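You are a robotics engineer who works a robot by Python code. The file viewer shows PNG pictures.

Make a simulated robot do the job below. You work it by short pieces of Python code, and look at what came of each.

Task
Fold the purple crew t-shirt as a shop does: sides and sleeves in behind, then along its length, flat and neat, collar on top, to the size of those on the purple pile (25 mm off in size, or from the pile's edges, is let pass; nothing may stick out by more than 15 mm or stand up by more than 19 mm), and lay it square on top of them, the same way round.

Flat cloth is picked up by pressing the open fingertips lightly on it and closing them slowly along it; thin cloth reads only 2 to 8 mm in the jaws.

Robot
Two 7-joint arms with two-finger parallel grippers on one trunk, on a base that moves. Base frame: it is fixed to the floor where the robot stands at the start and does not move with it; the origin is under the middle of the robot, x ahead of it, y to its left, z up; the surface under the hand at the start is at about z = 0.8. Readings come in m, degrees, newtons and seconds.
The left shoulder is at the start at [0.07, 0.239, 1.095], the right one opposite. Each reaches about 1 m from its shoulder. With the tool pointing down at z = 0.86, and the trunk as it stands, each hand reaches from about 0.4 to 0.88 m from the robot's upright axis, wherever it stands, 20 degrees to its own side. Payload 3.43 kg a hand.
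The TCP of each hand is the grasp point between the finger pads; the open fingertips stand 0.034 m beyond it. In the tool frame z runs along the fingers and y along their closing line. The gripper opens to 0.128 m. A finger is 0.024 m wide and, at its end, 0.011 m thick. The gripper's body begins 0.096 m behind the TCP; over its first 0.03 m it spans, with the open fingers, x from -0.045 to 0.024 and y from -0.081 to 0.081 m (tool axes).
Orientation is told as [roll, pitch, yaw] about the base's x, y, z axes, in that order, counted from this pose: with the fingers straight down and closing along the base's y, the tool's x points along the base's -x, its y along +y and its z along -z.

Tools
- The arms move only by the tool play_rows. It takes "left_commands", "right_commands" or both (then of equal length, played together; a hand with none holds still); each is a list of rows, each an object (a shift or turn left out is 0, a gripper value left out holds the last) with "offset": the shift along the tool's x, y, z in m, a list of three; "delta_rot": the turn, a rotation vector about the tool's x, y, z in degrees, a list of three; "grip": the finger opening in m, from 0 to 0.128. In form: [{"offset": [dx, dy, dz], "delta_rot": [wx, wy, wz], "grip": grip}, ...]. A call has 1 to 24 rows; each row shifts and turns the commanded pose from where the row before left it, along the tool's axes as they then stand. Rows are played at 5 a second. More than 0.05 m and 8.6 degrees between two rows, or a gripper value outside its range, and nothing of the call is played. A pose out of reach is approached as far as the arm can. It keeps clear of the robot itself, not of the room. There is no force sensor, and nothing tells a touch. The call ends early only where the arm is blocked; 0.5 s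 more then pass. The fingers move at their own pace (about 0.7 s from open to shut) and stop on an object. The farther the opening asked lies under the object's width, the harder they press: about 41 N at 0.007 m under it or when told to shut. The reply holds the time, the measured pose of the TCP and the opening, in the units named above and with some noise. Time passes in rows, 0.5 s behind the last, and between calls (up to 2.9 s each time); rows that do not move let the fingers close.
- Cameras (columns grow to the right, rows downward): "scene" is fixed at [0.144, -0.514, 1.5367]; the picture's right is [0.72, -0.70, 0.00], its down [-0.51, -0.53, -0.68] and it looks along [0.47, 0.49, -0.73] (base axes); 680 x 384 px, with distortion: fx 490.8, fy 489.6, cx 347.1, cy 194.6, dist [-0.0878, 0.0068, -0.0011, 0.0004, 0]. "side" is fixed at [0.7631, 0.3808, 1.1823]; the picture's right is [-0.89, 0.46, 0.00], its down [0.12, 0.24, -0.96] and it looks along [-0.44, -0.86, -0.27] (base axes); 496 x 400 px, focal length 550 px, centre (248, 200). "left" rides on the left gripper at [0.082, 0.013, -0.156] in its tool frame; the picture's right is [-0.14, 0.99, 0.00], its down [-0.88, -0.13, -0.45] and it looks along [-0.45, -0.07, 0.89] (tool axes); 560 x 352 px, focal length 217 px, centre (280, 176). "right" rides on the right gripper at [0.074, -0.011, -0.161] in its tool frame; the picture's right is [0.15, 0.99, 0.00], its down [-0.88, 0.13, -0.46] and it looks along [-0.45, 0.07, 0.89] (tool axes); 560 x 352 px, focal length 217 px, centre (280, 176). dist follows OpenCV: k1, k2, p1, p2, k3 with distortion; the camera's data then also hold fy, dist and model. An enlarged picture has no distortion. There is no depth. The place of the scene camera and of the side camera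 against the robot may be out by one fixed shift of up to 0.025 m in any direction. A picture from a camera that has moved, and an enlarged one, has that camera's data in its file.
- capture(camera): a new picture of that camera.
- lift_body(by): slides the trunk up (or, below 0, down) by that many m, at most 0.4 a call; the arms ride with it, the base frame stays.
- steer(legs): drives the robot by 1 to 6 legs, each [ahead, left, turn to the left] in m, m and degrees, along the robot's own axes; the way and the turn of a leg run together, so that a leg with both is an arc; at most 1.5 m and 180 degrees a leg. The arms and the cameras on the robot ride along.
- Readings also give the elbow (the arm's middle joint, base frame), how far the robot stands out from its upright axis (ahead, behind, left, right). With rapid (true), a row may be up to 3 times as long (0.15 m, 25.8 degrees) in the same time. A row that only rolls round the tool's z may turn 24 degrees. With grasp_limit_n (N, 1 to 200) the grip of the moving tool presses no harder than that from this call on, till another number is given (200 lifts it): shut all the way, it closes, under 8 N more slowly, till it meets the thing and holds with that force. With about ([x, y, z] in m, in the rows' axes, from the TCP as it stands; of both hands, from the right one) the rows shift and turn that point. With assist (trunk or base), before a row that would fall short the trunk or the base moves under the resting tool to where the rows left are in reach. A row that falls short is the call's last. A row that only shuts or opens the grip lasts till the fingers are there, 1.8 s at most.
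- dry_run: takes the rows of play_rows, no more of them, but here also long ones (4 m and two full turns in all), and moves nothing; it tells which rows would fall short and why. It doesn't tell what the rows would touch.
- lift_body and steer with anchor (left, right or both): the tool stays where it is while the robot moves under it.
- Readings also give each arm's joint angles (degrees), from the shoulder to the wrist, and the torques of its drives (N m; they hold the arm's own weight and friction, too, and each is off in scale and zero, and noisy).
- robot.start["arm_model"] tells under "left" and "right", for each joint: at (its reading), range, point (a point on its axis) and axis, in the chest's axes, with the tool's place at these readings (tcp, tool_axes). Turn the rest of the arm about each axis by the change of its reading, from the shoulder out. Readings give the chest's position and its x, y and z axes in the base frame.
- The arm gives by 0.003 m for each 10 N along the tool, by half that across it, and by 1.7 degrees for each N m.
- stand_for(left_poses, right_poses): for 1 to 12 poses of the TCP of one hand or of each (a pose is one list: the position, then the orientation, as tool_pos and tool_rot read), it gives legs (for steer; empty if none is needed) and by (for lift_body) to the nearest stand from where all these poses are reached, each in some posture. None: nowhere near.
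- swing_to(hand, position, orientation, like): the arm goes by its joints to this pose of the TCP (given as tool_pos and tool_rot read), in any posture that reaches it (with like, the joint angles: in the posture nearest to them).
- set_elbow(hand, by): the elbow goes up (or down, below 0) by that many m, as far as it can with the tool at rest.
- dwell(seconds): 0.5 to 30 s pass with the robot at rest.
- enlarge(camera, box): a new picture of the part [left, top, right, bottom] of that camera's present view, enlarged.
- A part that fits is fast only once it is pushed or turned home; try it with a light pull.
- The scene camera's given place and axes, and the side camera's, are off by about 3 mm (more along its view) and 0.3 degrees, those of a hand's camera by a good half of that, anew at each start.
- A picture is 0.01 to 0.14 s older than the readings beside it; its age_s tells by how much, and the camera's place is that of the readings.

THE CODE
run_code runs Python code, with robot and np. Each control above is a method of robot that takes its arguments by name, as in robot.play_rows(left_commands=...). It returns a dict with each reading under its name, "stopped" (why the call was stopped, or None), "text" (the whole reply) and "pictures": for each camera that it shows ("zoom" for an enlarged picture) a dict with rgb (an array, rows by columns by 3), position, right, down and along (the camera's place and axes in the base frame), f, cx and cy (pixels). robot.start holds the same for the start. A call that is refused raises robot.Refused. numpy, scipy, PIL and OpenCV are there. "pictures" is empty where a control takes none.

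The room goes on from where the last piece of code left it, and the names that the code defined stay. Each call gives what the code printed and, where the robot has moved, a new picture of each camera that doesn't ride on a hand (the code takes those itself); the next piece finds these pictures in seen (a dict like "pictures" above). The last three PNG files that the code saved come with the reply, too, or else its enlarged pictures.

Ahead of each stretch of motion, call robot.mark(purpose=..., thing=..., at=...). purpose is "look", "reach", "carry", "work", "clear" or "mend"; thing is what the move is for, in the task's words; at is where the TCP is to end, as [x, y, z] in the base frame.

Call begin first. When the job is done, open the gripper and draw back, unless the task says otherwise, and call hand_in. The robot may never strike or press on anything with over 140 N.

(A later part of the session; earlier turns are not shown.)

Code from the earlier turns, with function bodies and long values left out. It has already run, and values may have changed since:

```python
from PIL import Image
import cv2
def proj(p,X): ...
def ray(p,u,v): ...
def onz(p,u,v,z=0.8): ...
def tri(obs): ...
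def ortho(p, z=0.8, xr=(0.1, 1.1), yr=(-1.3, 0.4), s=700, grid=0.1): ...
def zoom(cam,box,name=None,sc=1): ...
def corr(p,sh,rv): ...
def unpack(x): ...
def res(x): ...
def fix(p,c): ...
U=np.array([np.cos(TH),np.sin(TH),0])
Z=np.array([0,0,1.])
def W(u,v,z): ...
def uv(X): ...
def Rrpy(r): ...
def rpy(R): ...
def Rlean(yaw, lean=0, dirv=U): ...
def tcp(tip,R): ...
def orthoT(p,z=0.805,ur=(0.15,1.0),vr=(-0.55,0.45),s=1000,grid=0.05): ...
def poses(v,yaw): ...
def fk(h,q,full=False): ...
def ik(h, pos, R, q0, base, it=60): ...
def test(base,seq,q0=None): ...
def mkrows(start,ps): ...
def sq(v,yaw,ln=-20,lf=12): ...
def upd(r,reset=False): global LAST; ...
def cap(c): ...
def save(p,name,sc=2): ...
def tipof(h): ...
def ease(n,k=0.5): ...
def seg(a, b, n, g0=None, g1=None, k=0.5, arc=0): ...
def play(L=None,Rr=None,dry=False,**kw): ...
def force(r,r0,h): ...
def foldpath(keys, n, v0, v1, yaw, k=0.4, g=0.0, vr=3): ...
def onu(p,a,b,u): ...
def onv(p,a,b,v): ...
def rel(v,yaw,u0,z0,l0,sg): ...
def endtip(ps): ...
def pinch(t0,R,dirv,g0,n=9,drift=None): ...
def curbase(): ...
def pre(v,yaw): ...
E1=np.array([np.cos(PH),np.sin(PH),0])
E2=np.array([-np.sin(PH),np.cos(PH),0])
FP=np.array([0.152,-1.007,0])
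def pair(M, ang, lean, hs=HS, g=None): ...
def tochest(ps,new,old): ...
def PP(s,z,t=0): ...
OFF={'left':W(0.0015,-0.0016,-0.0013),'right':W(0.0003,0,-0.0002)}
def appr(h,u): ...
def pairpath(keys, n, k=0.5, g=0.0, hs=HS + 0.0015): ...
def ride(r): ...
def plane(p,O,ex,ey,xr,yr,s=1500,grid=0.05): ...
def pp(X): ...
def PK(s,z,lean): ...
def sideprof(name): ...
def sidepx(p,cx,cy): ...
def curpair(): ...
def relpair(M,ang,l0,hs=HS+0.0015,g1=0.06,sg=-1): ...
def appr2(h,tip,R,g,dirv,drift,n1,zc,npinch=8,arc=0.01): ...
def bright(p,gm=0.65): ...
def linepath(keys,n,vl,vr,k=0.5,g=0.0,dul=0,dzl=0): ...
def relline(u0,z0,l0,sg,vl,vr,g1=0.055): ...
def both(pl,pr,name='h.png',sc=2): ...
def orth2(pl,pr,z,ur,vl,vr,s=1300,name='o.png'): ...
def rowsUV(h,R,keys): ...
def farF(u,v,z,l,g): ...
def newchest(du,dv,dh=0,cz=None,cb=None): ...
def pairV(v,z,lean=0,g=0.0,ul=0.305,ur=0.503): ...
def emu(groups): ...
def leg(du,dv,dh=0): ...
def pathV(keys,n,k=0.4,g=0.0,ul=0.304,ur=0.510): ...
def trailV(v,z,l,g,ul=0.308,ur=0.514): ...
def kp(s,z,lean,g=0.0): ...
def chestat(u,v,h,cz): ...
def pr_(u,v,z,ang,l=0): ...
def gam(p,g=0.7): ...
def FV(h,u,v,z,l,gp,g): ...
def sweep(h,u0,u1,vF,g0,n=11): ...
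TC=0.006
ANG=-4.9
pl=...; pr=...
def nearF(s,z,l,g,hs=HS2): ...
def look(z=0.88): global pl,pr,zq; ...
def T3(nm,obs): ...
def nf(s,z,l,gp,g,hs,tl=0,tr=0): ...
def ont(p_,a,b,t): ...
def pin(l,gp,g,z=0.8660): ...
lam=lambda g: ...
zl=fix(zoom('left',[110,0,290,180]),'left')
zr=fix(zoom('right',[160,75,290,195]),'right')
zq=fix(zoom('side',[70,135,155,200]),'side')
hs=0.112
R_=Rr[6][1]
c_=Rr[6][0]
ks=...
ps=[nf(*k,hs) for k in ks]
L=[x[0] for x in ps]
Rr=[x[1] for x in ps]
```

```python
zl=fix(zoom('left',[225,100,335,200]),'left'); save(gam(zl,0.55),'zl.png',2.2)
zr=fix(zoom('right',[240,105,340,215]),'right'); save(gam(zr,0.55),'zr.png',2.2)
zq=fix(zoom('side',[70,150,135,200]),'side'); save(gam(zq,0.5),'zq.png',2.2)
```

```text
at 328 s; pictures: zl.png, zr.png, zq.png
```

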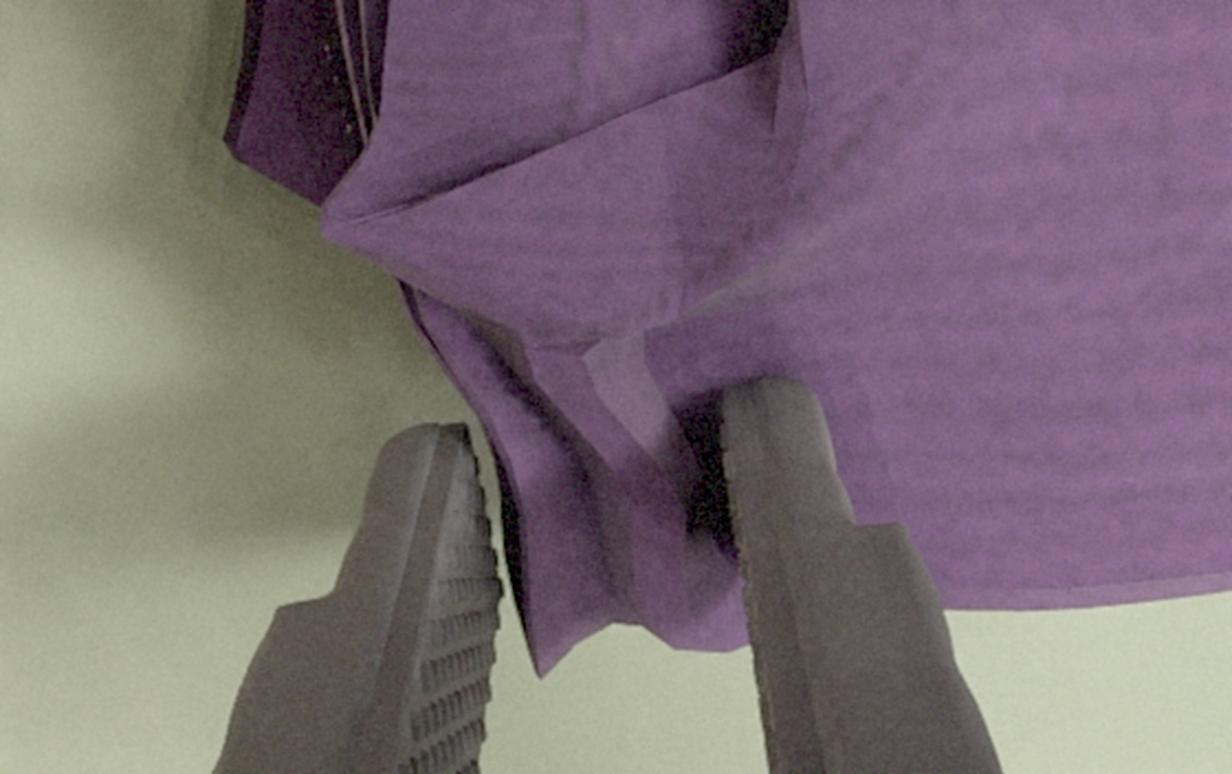

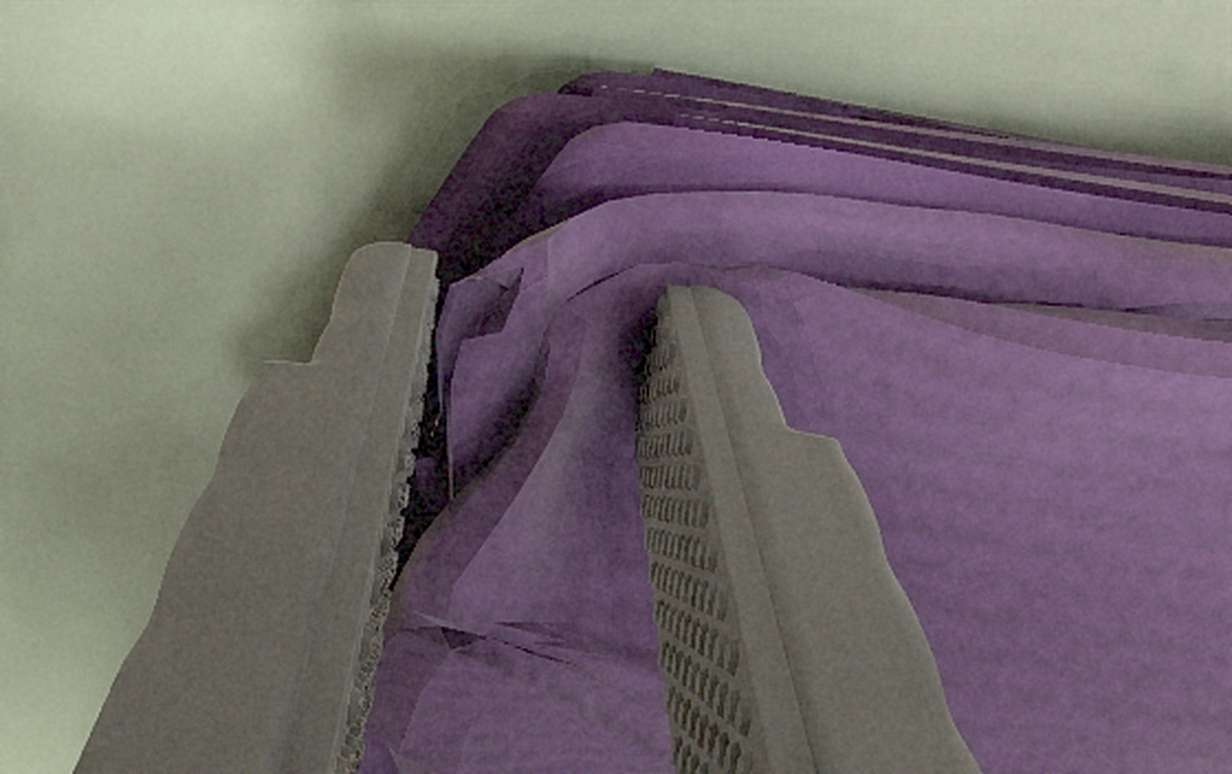

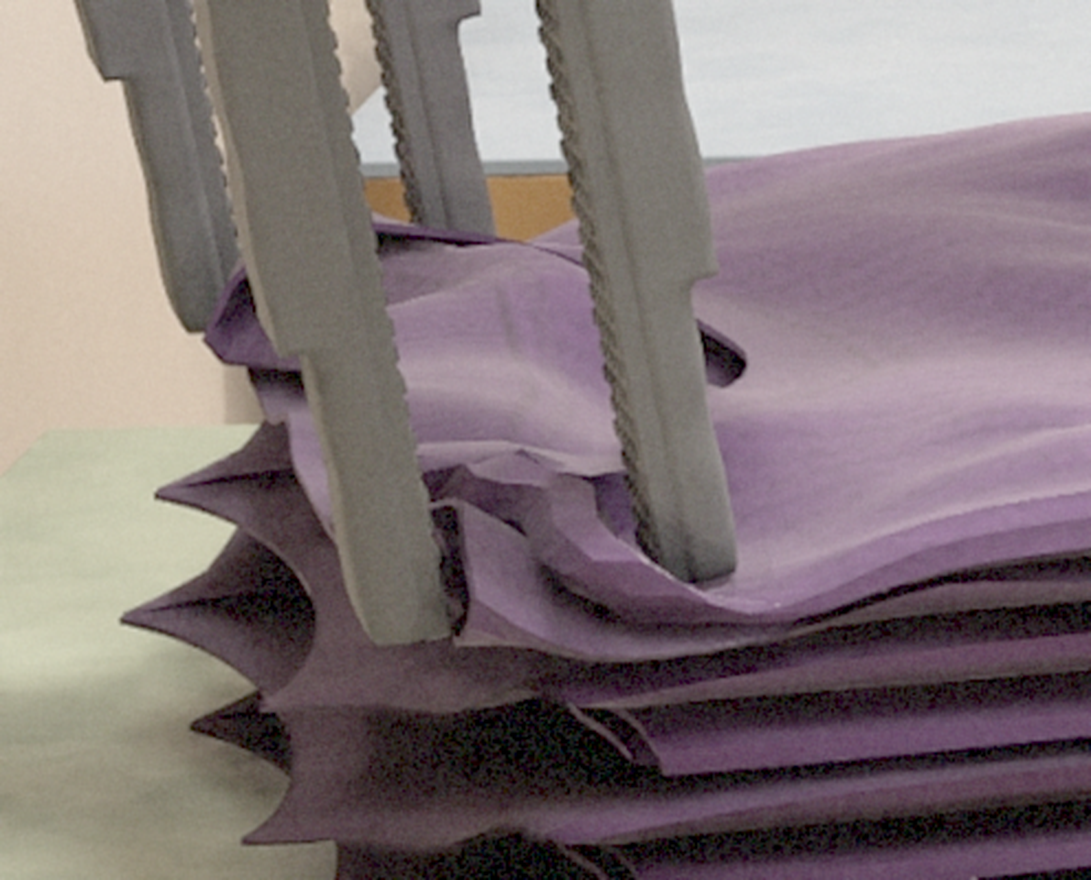

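```python
ks=[(0.311,0.8638,-6,0.025,0.025),(0.316,0.8632,-6,0.021,0.021),(0.321,0.8628,-6,0.017,0.017),(0.321,0.8628,-6,0.017,0.017),(0.321,0.868,-5,0.026,0.026),(0.320,0.884,-3,0.032,0.032),(0.31,0.912,-1,0.032,0.032),(0.28,0.94,0,0.032,0.032),(0.24,0.957,0,0.032,0.032),(0.20,0.963,0,0.032,0.032),(0.175,0.963,0,0.032,0.032)]
ps=[nf(*k,hs) for k in ks]; L=[x[0] for x in ps]; Rr=[x[1] for x in ps]
if play(L,Rr,dry=True):
    r=play(L,Rr); look(0.876)
```

```text
dry: every row is in reach
left tip uvz [ 0.6659 -0.7056  0.9617] rot [0.1, 0.1, 85.3] w 0.0321 err mm [-0.9  2.2  0. ] 
   q [85.5, 15.7, -86.4, 97.2, -94.3, 92.7, 16.4] tq [24.81, 0.42, 9.13, -0.55, -0.16, -0.02, -0.01]
right tip uvz [ 0.7298 -0.9208  0.962 ] rot [-0.4, 0.2, 85.2] w 0.0323 err mm [-2.  -0.6 -0.8] 
   q [98.7, 34.0, -106.6, 88.8, -83.1, 78.1, 118.0] tq [27.23, -1.43, 8.79, -2.78, -0.07, 0.13, -0.05]
t 330.4 stopped None base [-0.1511, -0.6111, -30.1] chest [-0.1421, -0.6142, 1.2511]
at 330 s; pictures: scene, side, pl.png, h.png, o.png
```

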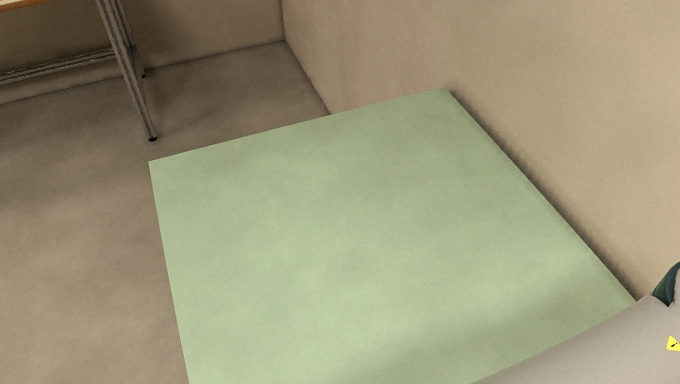

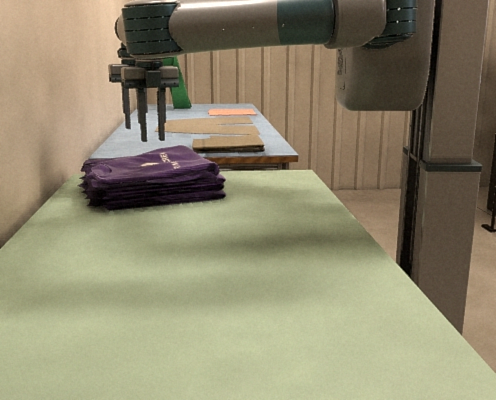

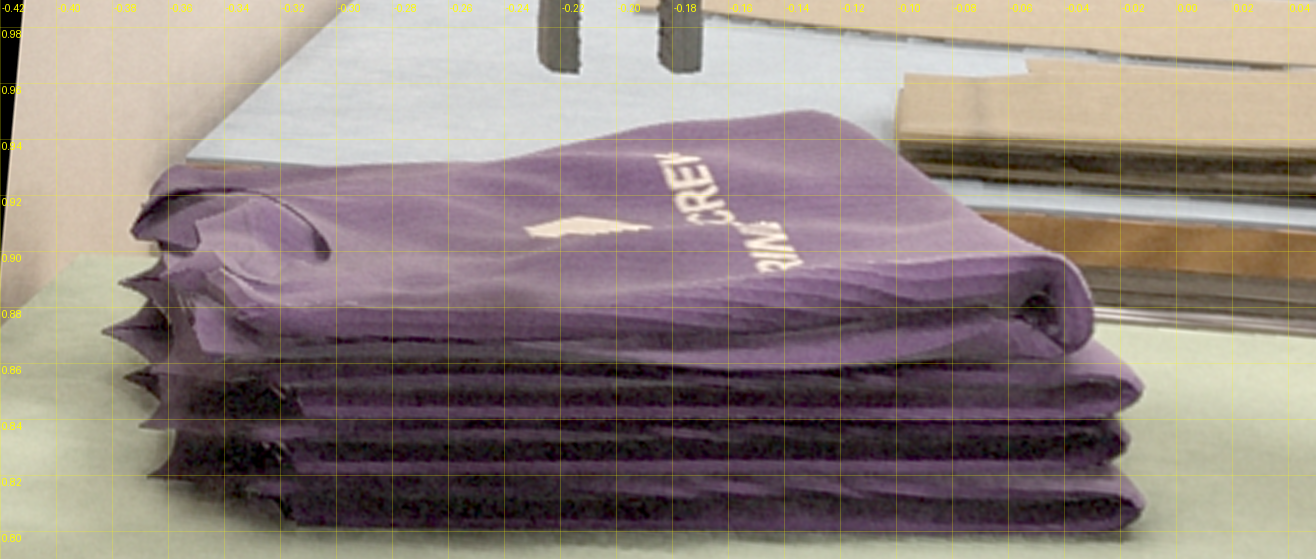

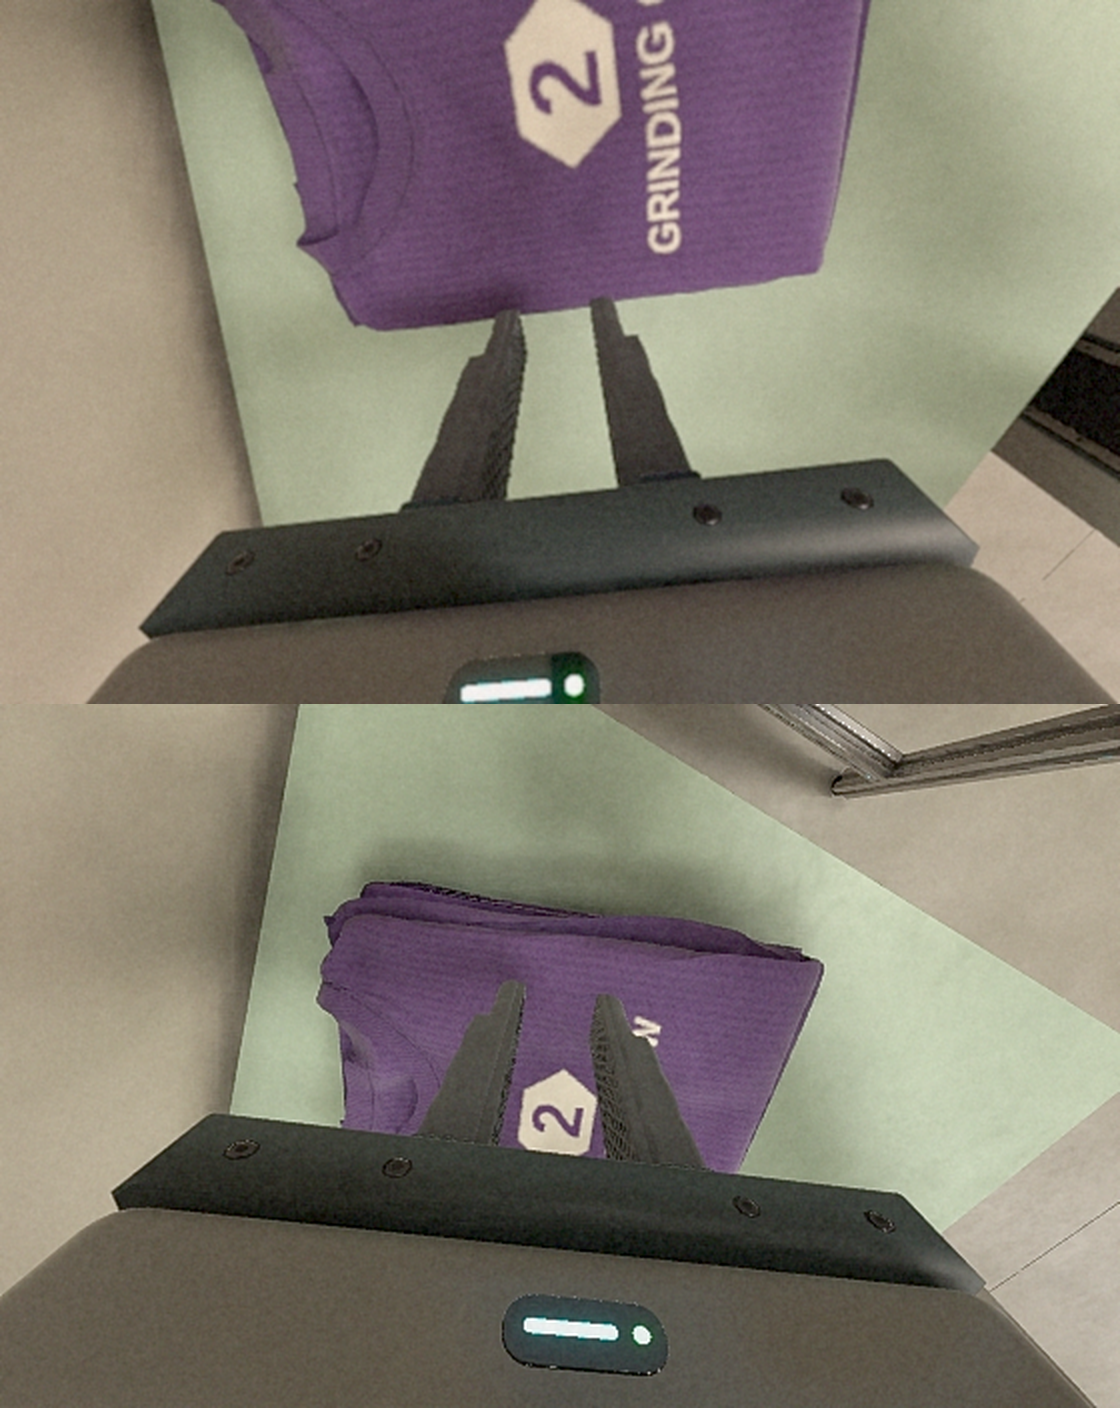

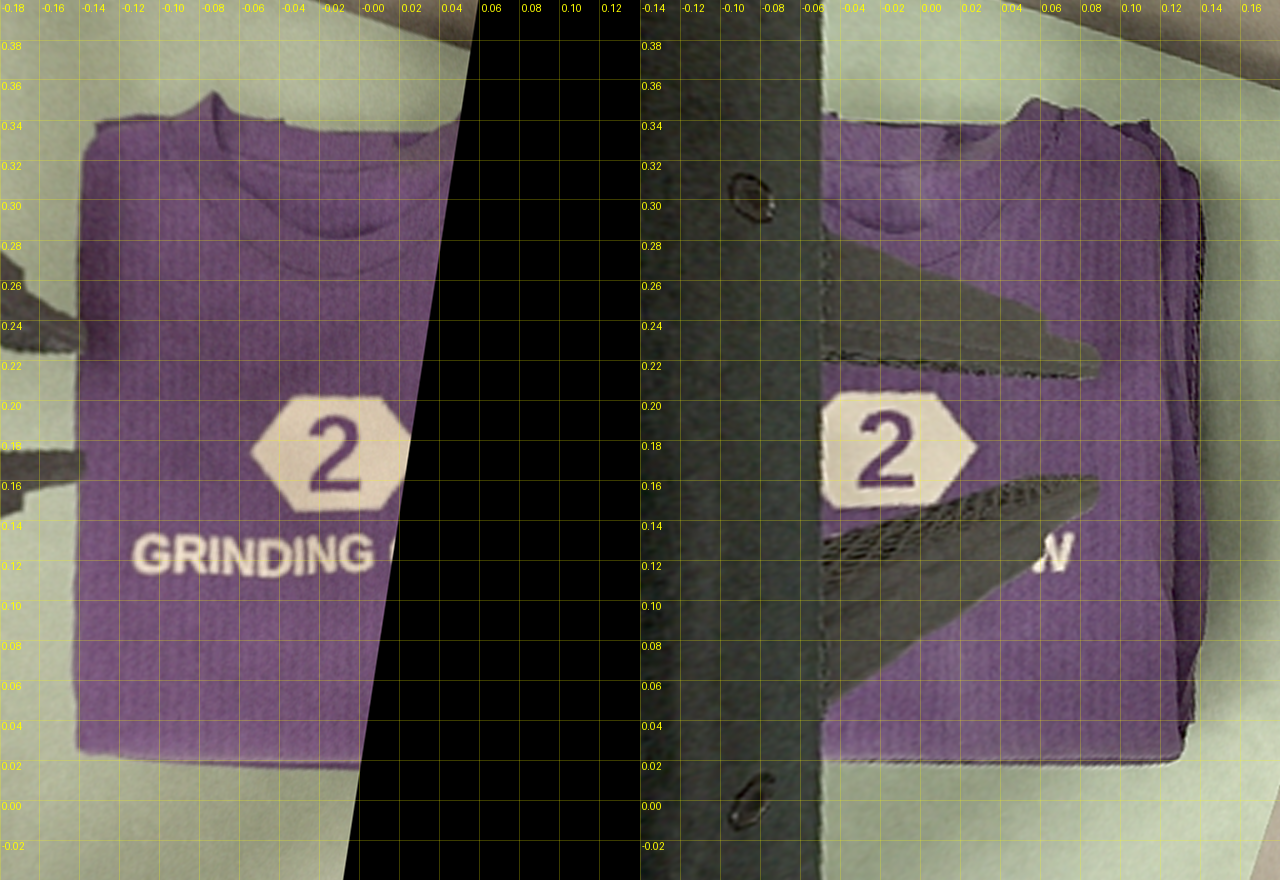

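```python
def ff(s,z,l,gp,g,tl,tr):
    a=np.radians(l); k=PK(s-gp/2*np.cos(a),z-gp/2*np.sin(a),l); A,B=pair(np.array(k[:3]),k[3],k[4],0.0,g)
    return (A[0]+OFF['left']+(tl-TC)*E2,A[1],g),(B[0]+OFF['right']+(tr-TC)*E2,B[1],g)
def ironrows(s0,zc,tl,tr,gend,approach):
    lam=lambda g:-float(np.degrees(np.arctan(np.interp(g,[0,gend-0.045,gend-0.03,1],[0.002,0.002,0.0,0.0])/(g+0.008))))
    ps=list(approach)+[ff(s0,0.885,-3,0.014,0.014,tl,tr),ff(s0,0.873,-5,0.014,0.014,tl,tr),ff(s0,zc,-5,0.014,0.014,tl,tr)]
    for g in np.linspace(0.014,gend,11)[1:]:
        gp=min(gend,g+0.007); l=lam(gp); ps.append(ff(s0,zc+0.008*np.sin(np.radians(-l)),l,gp,float(g),tl,tr))
    ps+=[ff(s0,zc,0,gend,gend,tl,tr),ff(s0,0.885,0,gend,gend,tl,tr),ff(s0,0.92,0,gend,gend,tl,tr),ff(s0+0.005,0.955,0,gend,gend,tl,tr)]
    return ps
tl,tr=0.121,-0.113
ap=[ff(0.18,0.952,0,0.024,0.024,0.119,-0.108),ff(0.15,0.933,-1,0.014,0.014,0.12,-0.111),ff(0.13,0.908,-2,0.014,0.014,tl,tr)]
ps=ironrows(0.125,0.8655,tl,tr,0.108,ap); L=[x[0] for x in ps]; Rr=[x[1] for x in ps]; print(len(L))
if play(L,Rr,dry=True):
    robot.mark(purpose='work',thing='folded purple t-shirt, smooth the fold end flat',at=list(Rr[-4][0]))
    r=play(L,Rr); look(0.876)
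```

```text
20
dry: every row is in reach
left tip uvz [ 0.5539 -0.7375  0.9547] rot [0.0, -0.2, 85.4] w 0.1076 err mm [-1.2  1.9  1. ] 
   q [83.3, 10.6, -86.6, 111.0, -95.5, 94.5, 35.3] tq [22.35, -0.12, 8.2, -0.09, -0.05, 0.01, -0.04]
right tip uvz [ 0.6232 -0.9612  0.9538] rot [-0.3, 0.0, 85.2] w 0.1082 err mm [-2.  -0.4 -1. ] 
   q [100.9, 47.5, -109.2, 110.1, -87.3, 76.7, 126.1] tq [23.41, -2.44, 8.59, -1.77, -0.04, 0.12, -0.01]
t 335.1 stopped None base [-0.1511, -0.6111, -30.1] chest [-0.1431, -0.6147, 1.2519]
at 335 s; pictures: scene, side, pl.png, h.png, o.png
```

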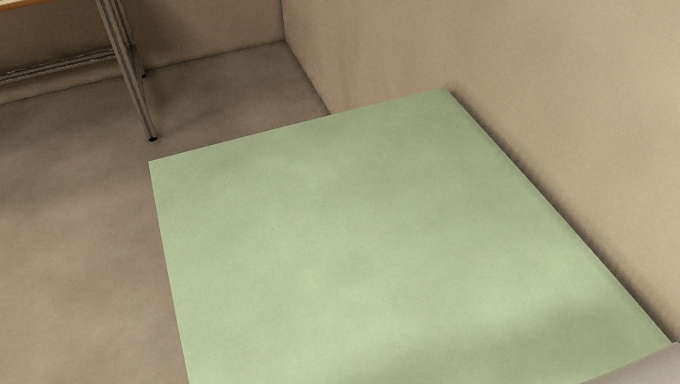

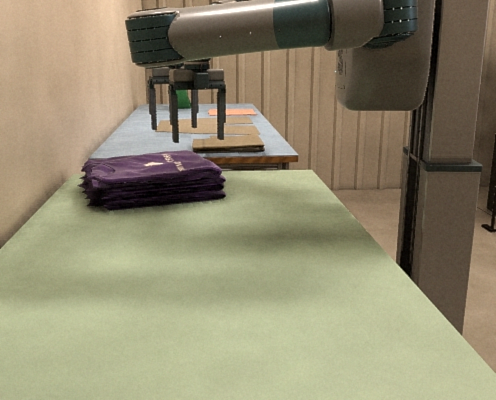

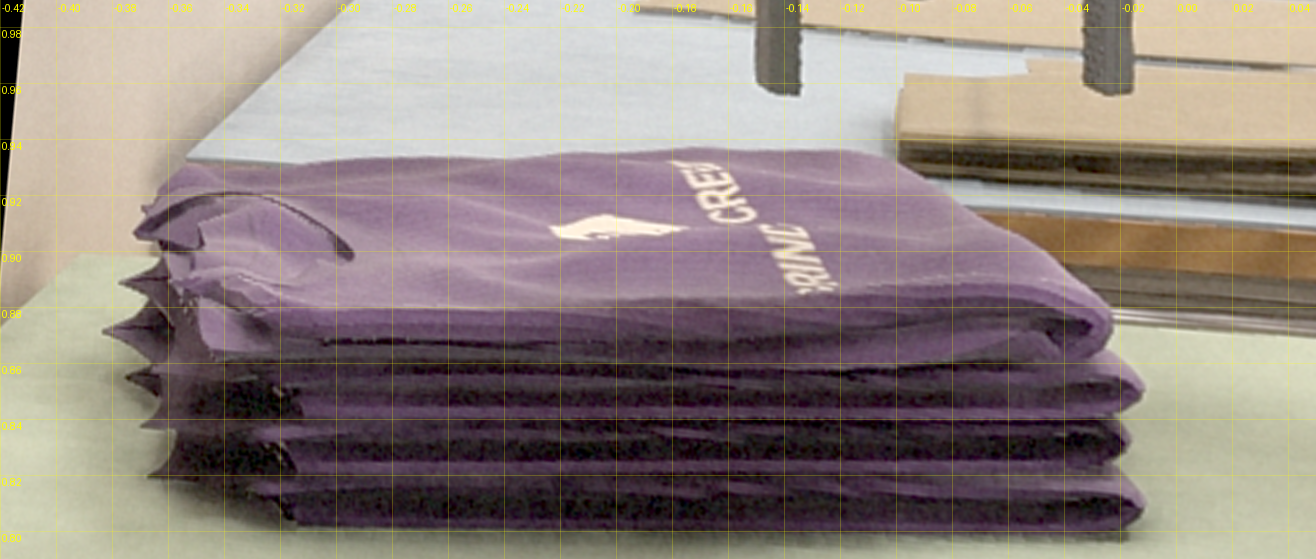

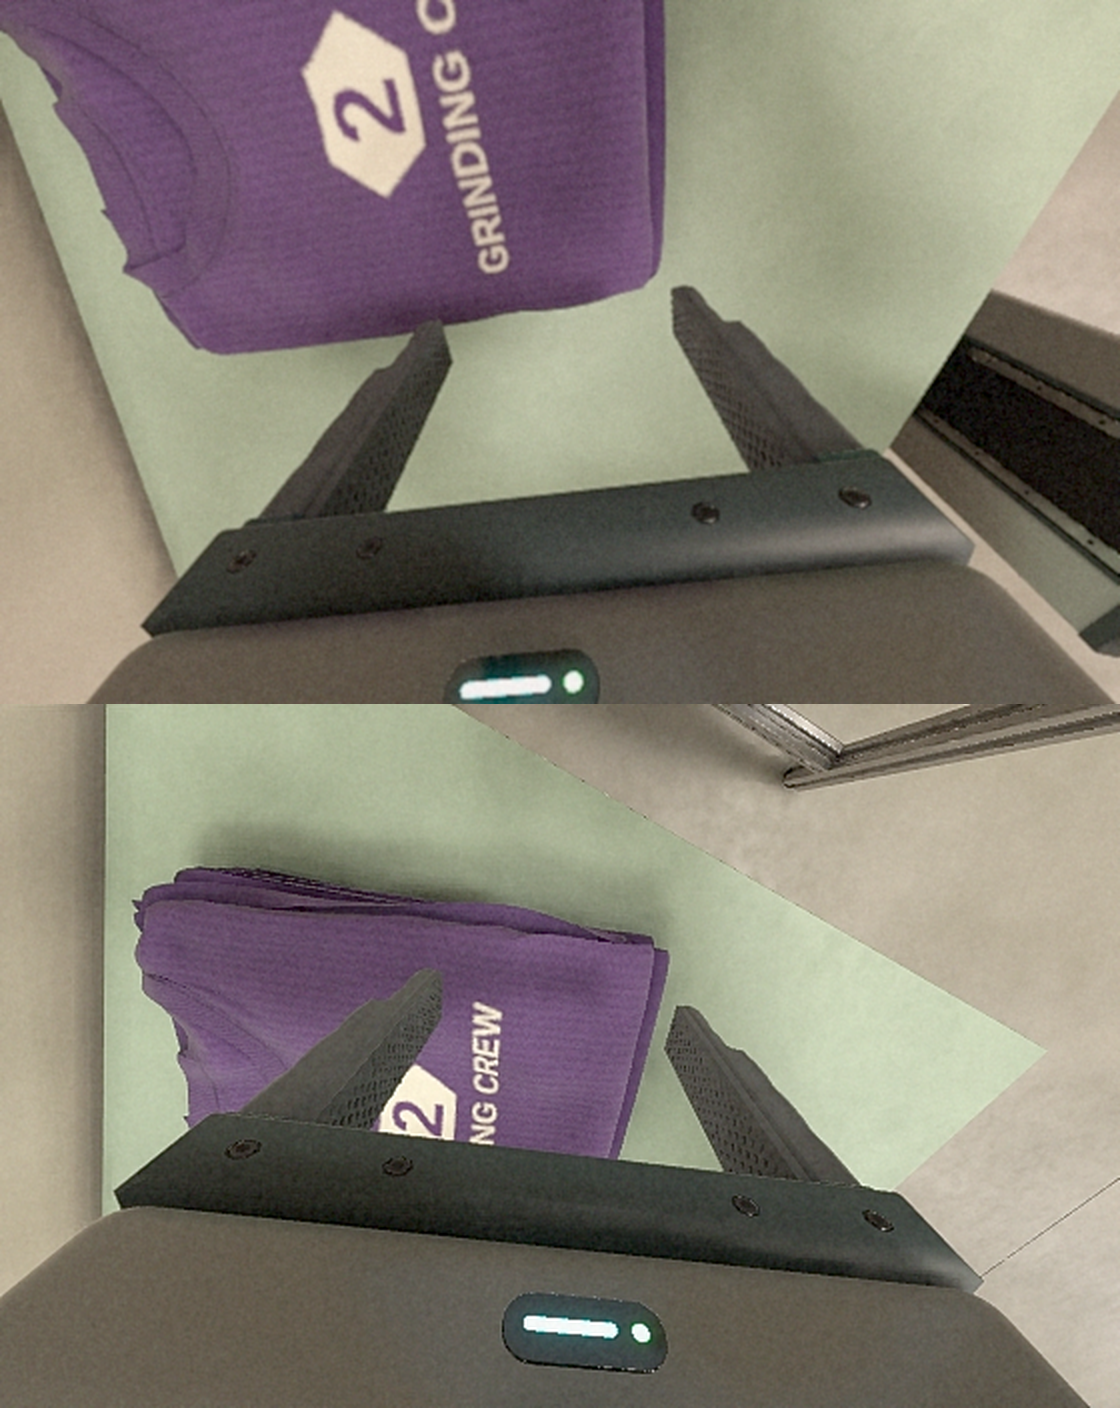

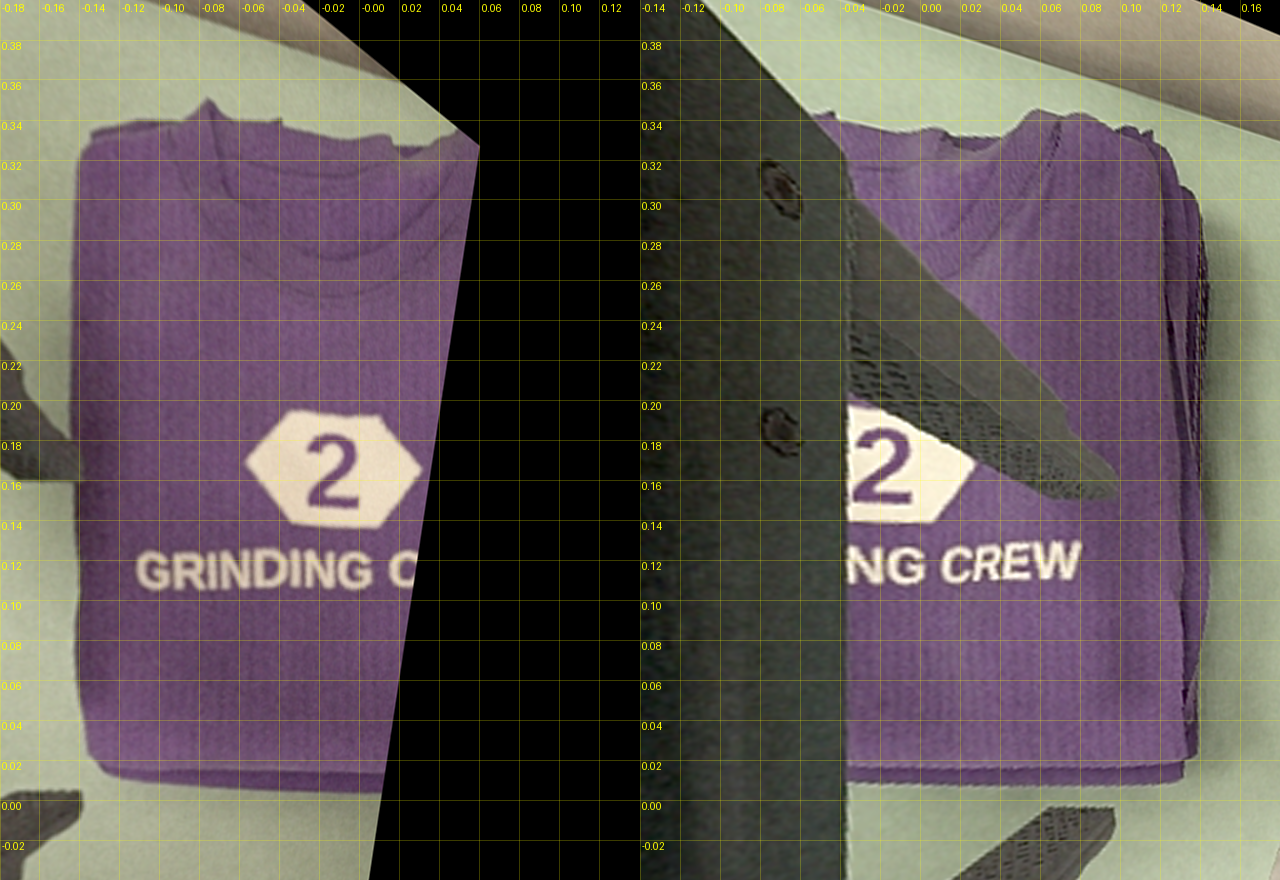

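```python
zr=fix(zoom('right',[55,70,345,200]),'right'); save(gam(zr,0.6),'zr.png',2.4)
zr1=fix(zoom('right',[190,85,345,150]),'right'); zr2=fix(zoom('right',[55,70,210,150]),'right')
a=plane(gam(zr1,0.55),FP+0.872*Z,E1,-E2,(-0.01,0.19),(0.09,0.16),s=5000,grid=0.01); b=plane(gam(zr2,0.55),FP+0.872*Z,E1,-E2,(0.16,0.36),(0.09,0.16),s=5000,grid=0.01)
im=Image.new('RGB',(a.width,a.height*2)); im.paste(a,(0,0)); im.paste(b,(0,a.height)); im.save('o.png')
zq=fix(zoom('side',[72,140,232,215]),'side'); save(gam(zq,0.5),'zq.png',2.8)
print(pp(pr['position']),pp(pl['position']))
```

```text
[ 0.08452052 -0.1864877   1.1469    ] [0.06201134 0.03685327 1.1452    ]
at 335 s; pictures: zr.png, o.png, zq.png
```

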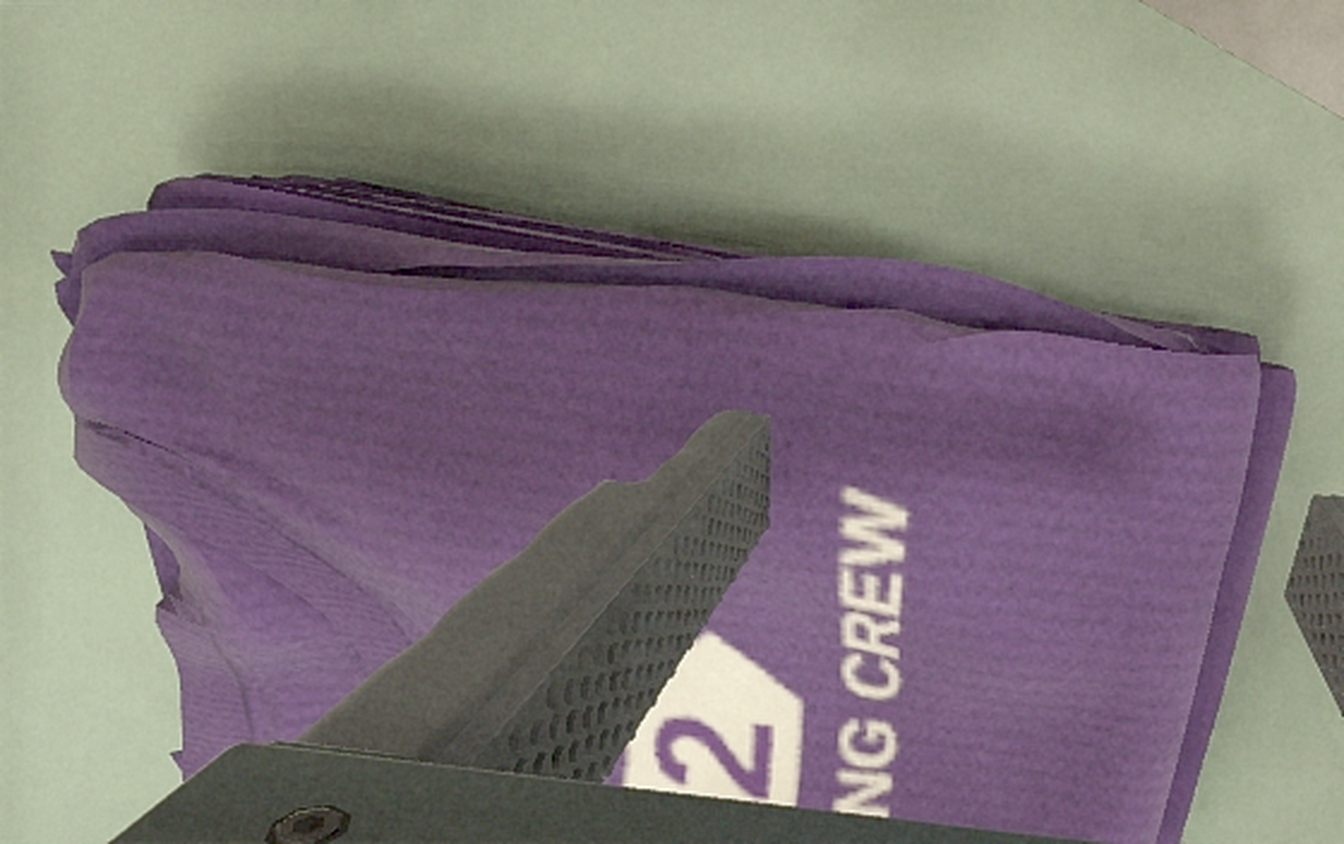

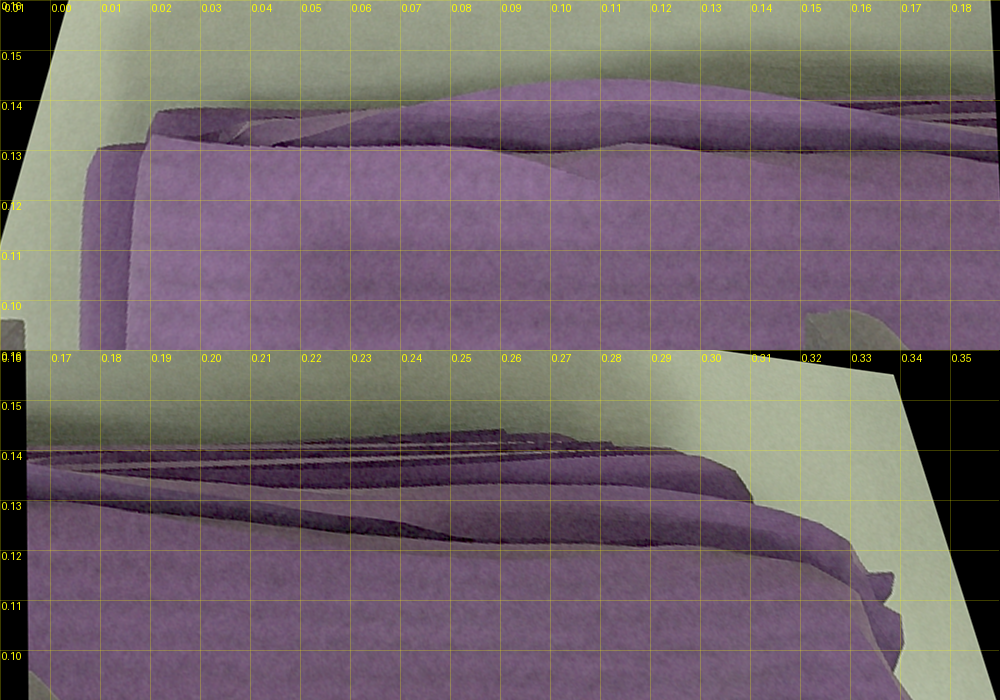

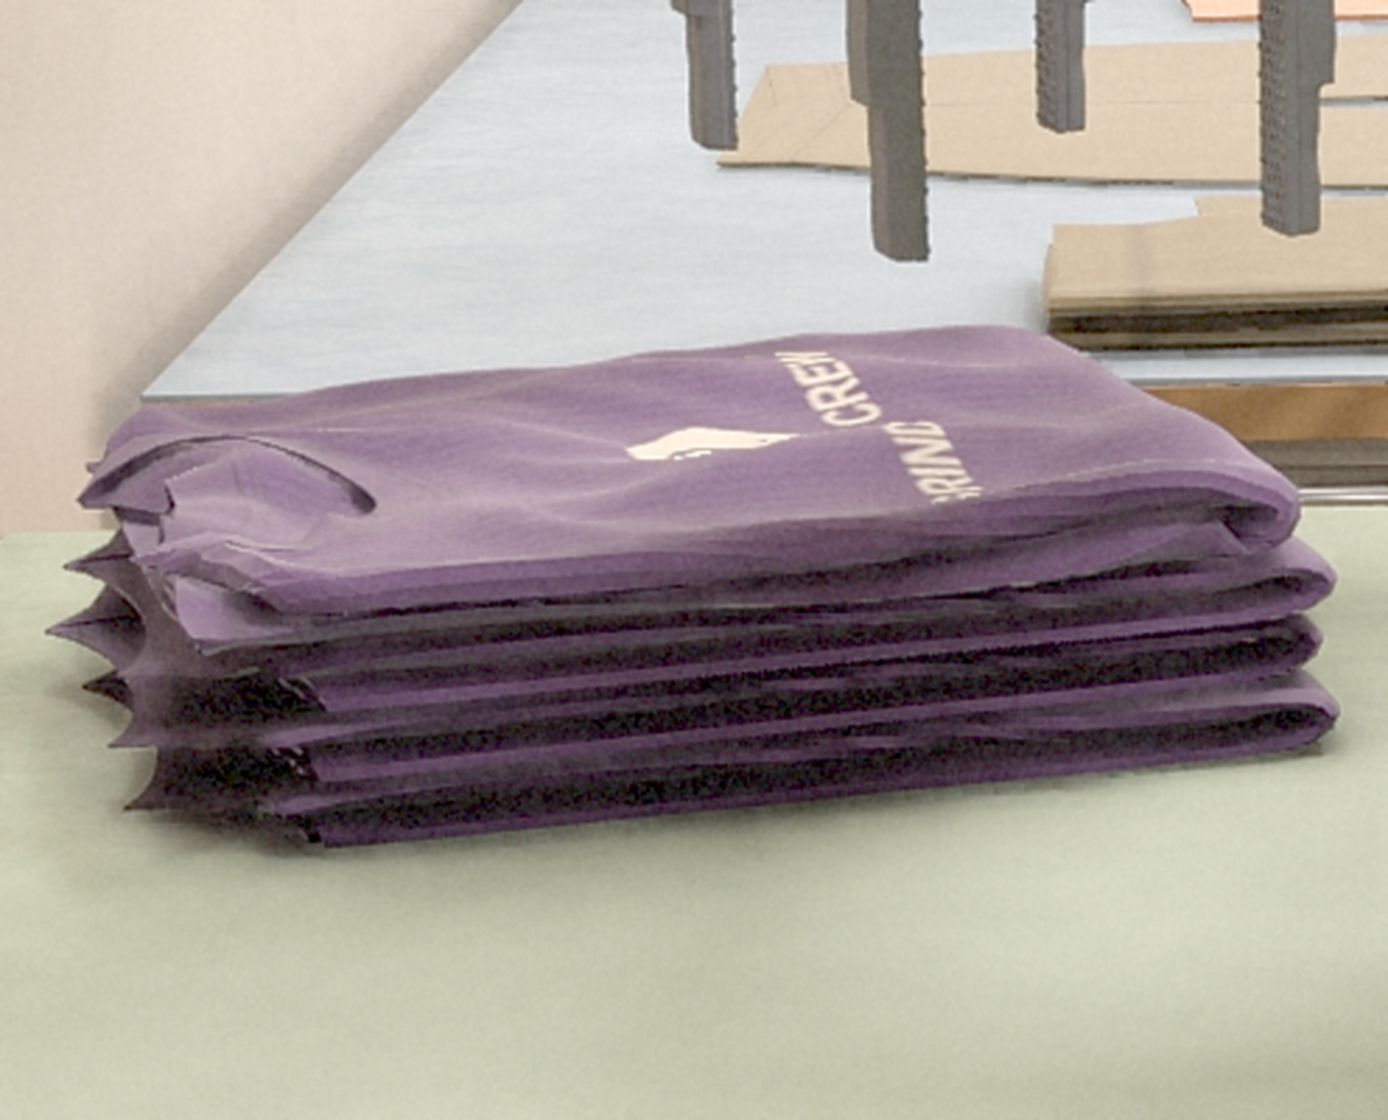

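```python
zl=fix(zoom('left',[0,0,340,190]),'left'); 
zr=fix(zoom('right',[55,70,345,235]),'right')
def sample(p_,X):
    q_,d=proj(p_,X); g=cv2.cvtColor(p_['rgb'],cv2.COLOR_RGB2GRAY).astype('f4')
    return cv2.remap(g,(q_[...,0]-.5).astype('f4'),(q_[...,1]-.5).astype('f4'),cv2.INTER_LINEAR,borderValue=np.nan)
def height(s,t,pa,pb,w=0.012):
    ds,dt=np.meshgrid(np.linspace(-w,w,40),np.linspace(-w,w,40)); best=(-1,0)
    for z in np.arange(0.86,0.905,0.0005):
        X=FP+(s+ds)[...,None]*E1+(t+dt)[...,None]*E2+z*Z
        a=sample(pa,X);b=sample(pb,X)
        if np.isnan(a).any() or np.isnan(b).any(): continue
        a=a-a.mean();b=b-b.mean(); c=(a*b).sum()/np.sqrt((a*a).sum()*(b*b).sum()+1e-9)
        if c>best[0]: best=(c,z)
    return np.round(best,4)
for s,t in[(0.115,0.03),(0.115,0.01),(0.115,-0.015),(0.15,0.01),(0.165,0.015),(0.14,-0.008)]: print(s,t,height(s,t,zl,zr))
# side-camera outline along the left and right edges, and the collar band
for a,b in[(1000,326),(900,333),(800,340),(600,366),(450,376),(300,397),(140,406)]: print('right edge',ont(zq,a/2.8,b/2.8,-0.112))
for a,b in[(1240,462),(1150,455),(1000,492),(800,515),(500,562),(300,570),(215,545)]: print('left edge',ont(zq,a/2.8,b/2.8,0.12))
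for a,b in[(1090,355),(1160,400),(1215,425)]:
    d=ray(zq,a/2.8,b/2.8); X=zq['position']+d*(0.035-(zq['position']-FP)@E1)/(d@E1); print('fold end',pp(X).round(4))
print('collar band',ont(zq,220/2.8,430/2.8,-0.04),ont(zq,220/2.8,430/2.8,-0.03),'back neck',ont(zq,170/2.8,482/2.8,-0.012))
print('hex top',ont(zq,700/2.8,427/2.8,0.0),ont(zq,700/2.8,427/2.8,-0.01),'W',ont(zq,795/2.8,353/2.8,-0.078))
```

```text
0.115 0.03 [0.5737 0.862 ]
0.115 0.01 [0.4069 0.8825]
0.115 -0.015 [0.4402 0.8615]
0.15 0.01 [0.5489 0.8845]
0.165 0.015 [0.6795 0.884 ]
0.14 -0.008 [0.8702 0.881 ]
right edge [ 0.04  -0.112  0.887]
right edge [ 0.0753 -0.112   0.8872]
right edge [ 0.11   -0.112   0.8873]
right edge [ 0.178  -0.112   0.8836]
right edge [ 0.2275 -0.112   0.884 ]
right edge [ 0.2761 -0.112   0.8808]
right edge [ 0.3264 -0.112   0.8818]
left edge [0.0351 0.12   0.8855]
left edge [0.0634 0.12   0.89  ]
left edge [0.1099 0.12   0.8827]
left edge [0.1702 0.12   0.8811]
left edge [0.2572 0.12   0.8752]
left edge [0.3127 0.12   0.8781]
left edge [0.3352 0.12   0.8873]
fold end [ 0.035  -0.0265  0.8918]
fold end [0.035  0.045  0.8903]
fold end [0.035  0.0974 0.8924]
collar band [ 0.3112 -0.04    0.8867] [ 0.3125 -0.03    0.8888] back neck [ 0.3306 -0.012   0.8777]
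hex top [0.1709 0.     0.884 ] [ 0.1686 -0.01    0.8819] W [ 0.1204 -0.078   0.8897]
at 335 s; pictures: 526_zoom.png, 527_zoom.png
```

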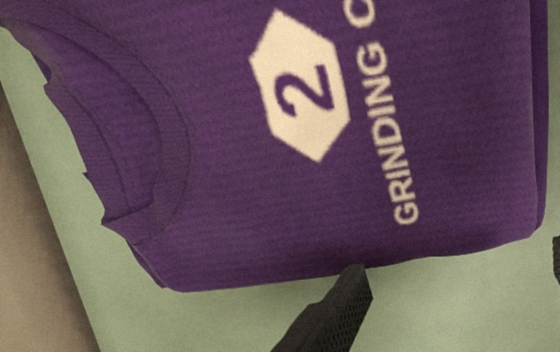

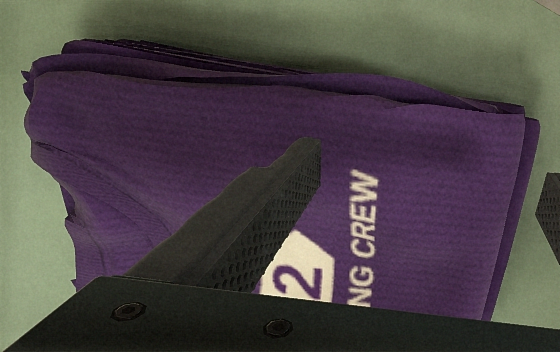

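```python
M,ang=curpair()
keys=[list(M)+[ANG,0],list(PP(0.03,1.0,0.01))+[ANG,0],list(PP(-0.06,1.04,0.03))+[ANG,0]]
L,Rr=pairpath(keys,7,k=0.4,g=0.108,hs=0.117)
if play(L,Rr,dry=True):
    robot.mark(purpose='clear',thing='folded purple t-shirt on the purple pile',at=list(Rr[-1][0]))
    r=play(L,Rr); look(0.876)
```

```text
dry: every row is in reach
left tip uvz [ 0.418  -0.7543  1.0396] rot [-0.1, -0.2, 85.4] w 0.1076 err mm [-1.   1.7  0.9] 
   q [90.4, 0.0, -80.0, 124.1, -84.1, 98.2, 59.9] tq [18.68, 1.14, 8.02, -1.67, -0.1, -0.02, 0.04]
right tip uvz [ 0.485  -0.9783  1.0381] rot [-0.4, 0.1, 85.2] w 0.1082 err mm [-1.8 -0.1 -1.7] 
   q [112.1, 61.9, -105.9, 133.6, -80.5, 85.5, 134.8] tq [15.6, -5.45, 7.22, -2.5, -0.06, 0.16, 0.04]
t 337.0 stopped None base [-0.1511, -0.6111, -30.1] chest [-0.1441, -0.6145, 1.2516]
at 337 s; pictures: scene, side, pl.png, h.png, o.png
```

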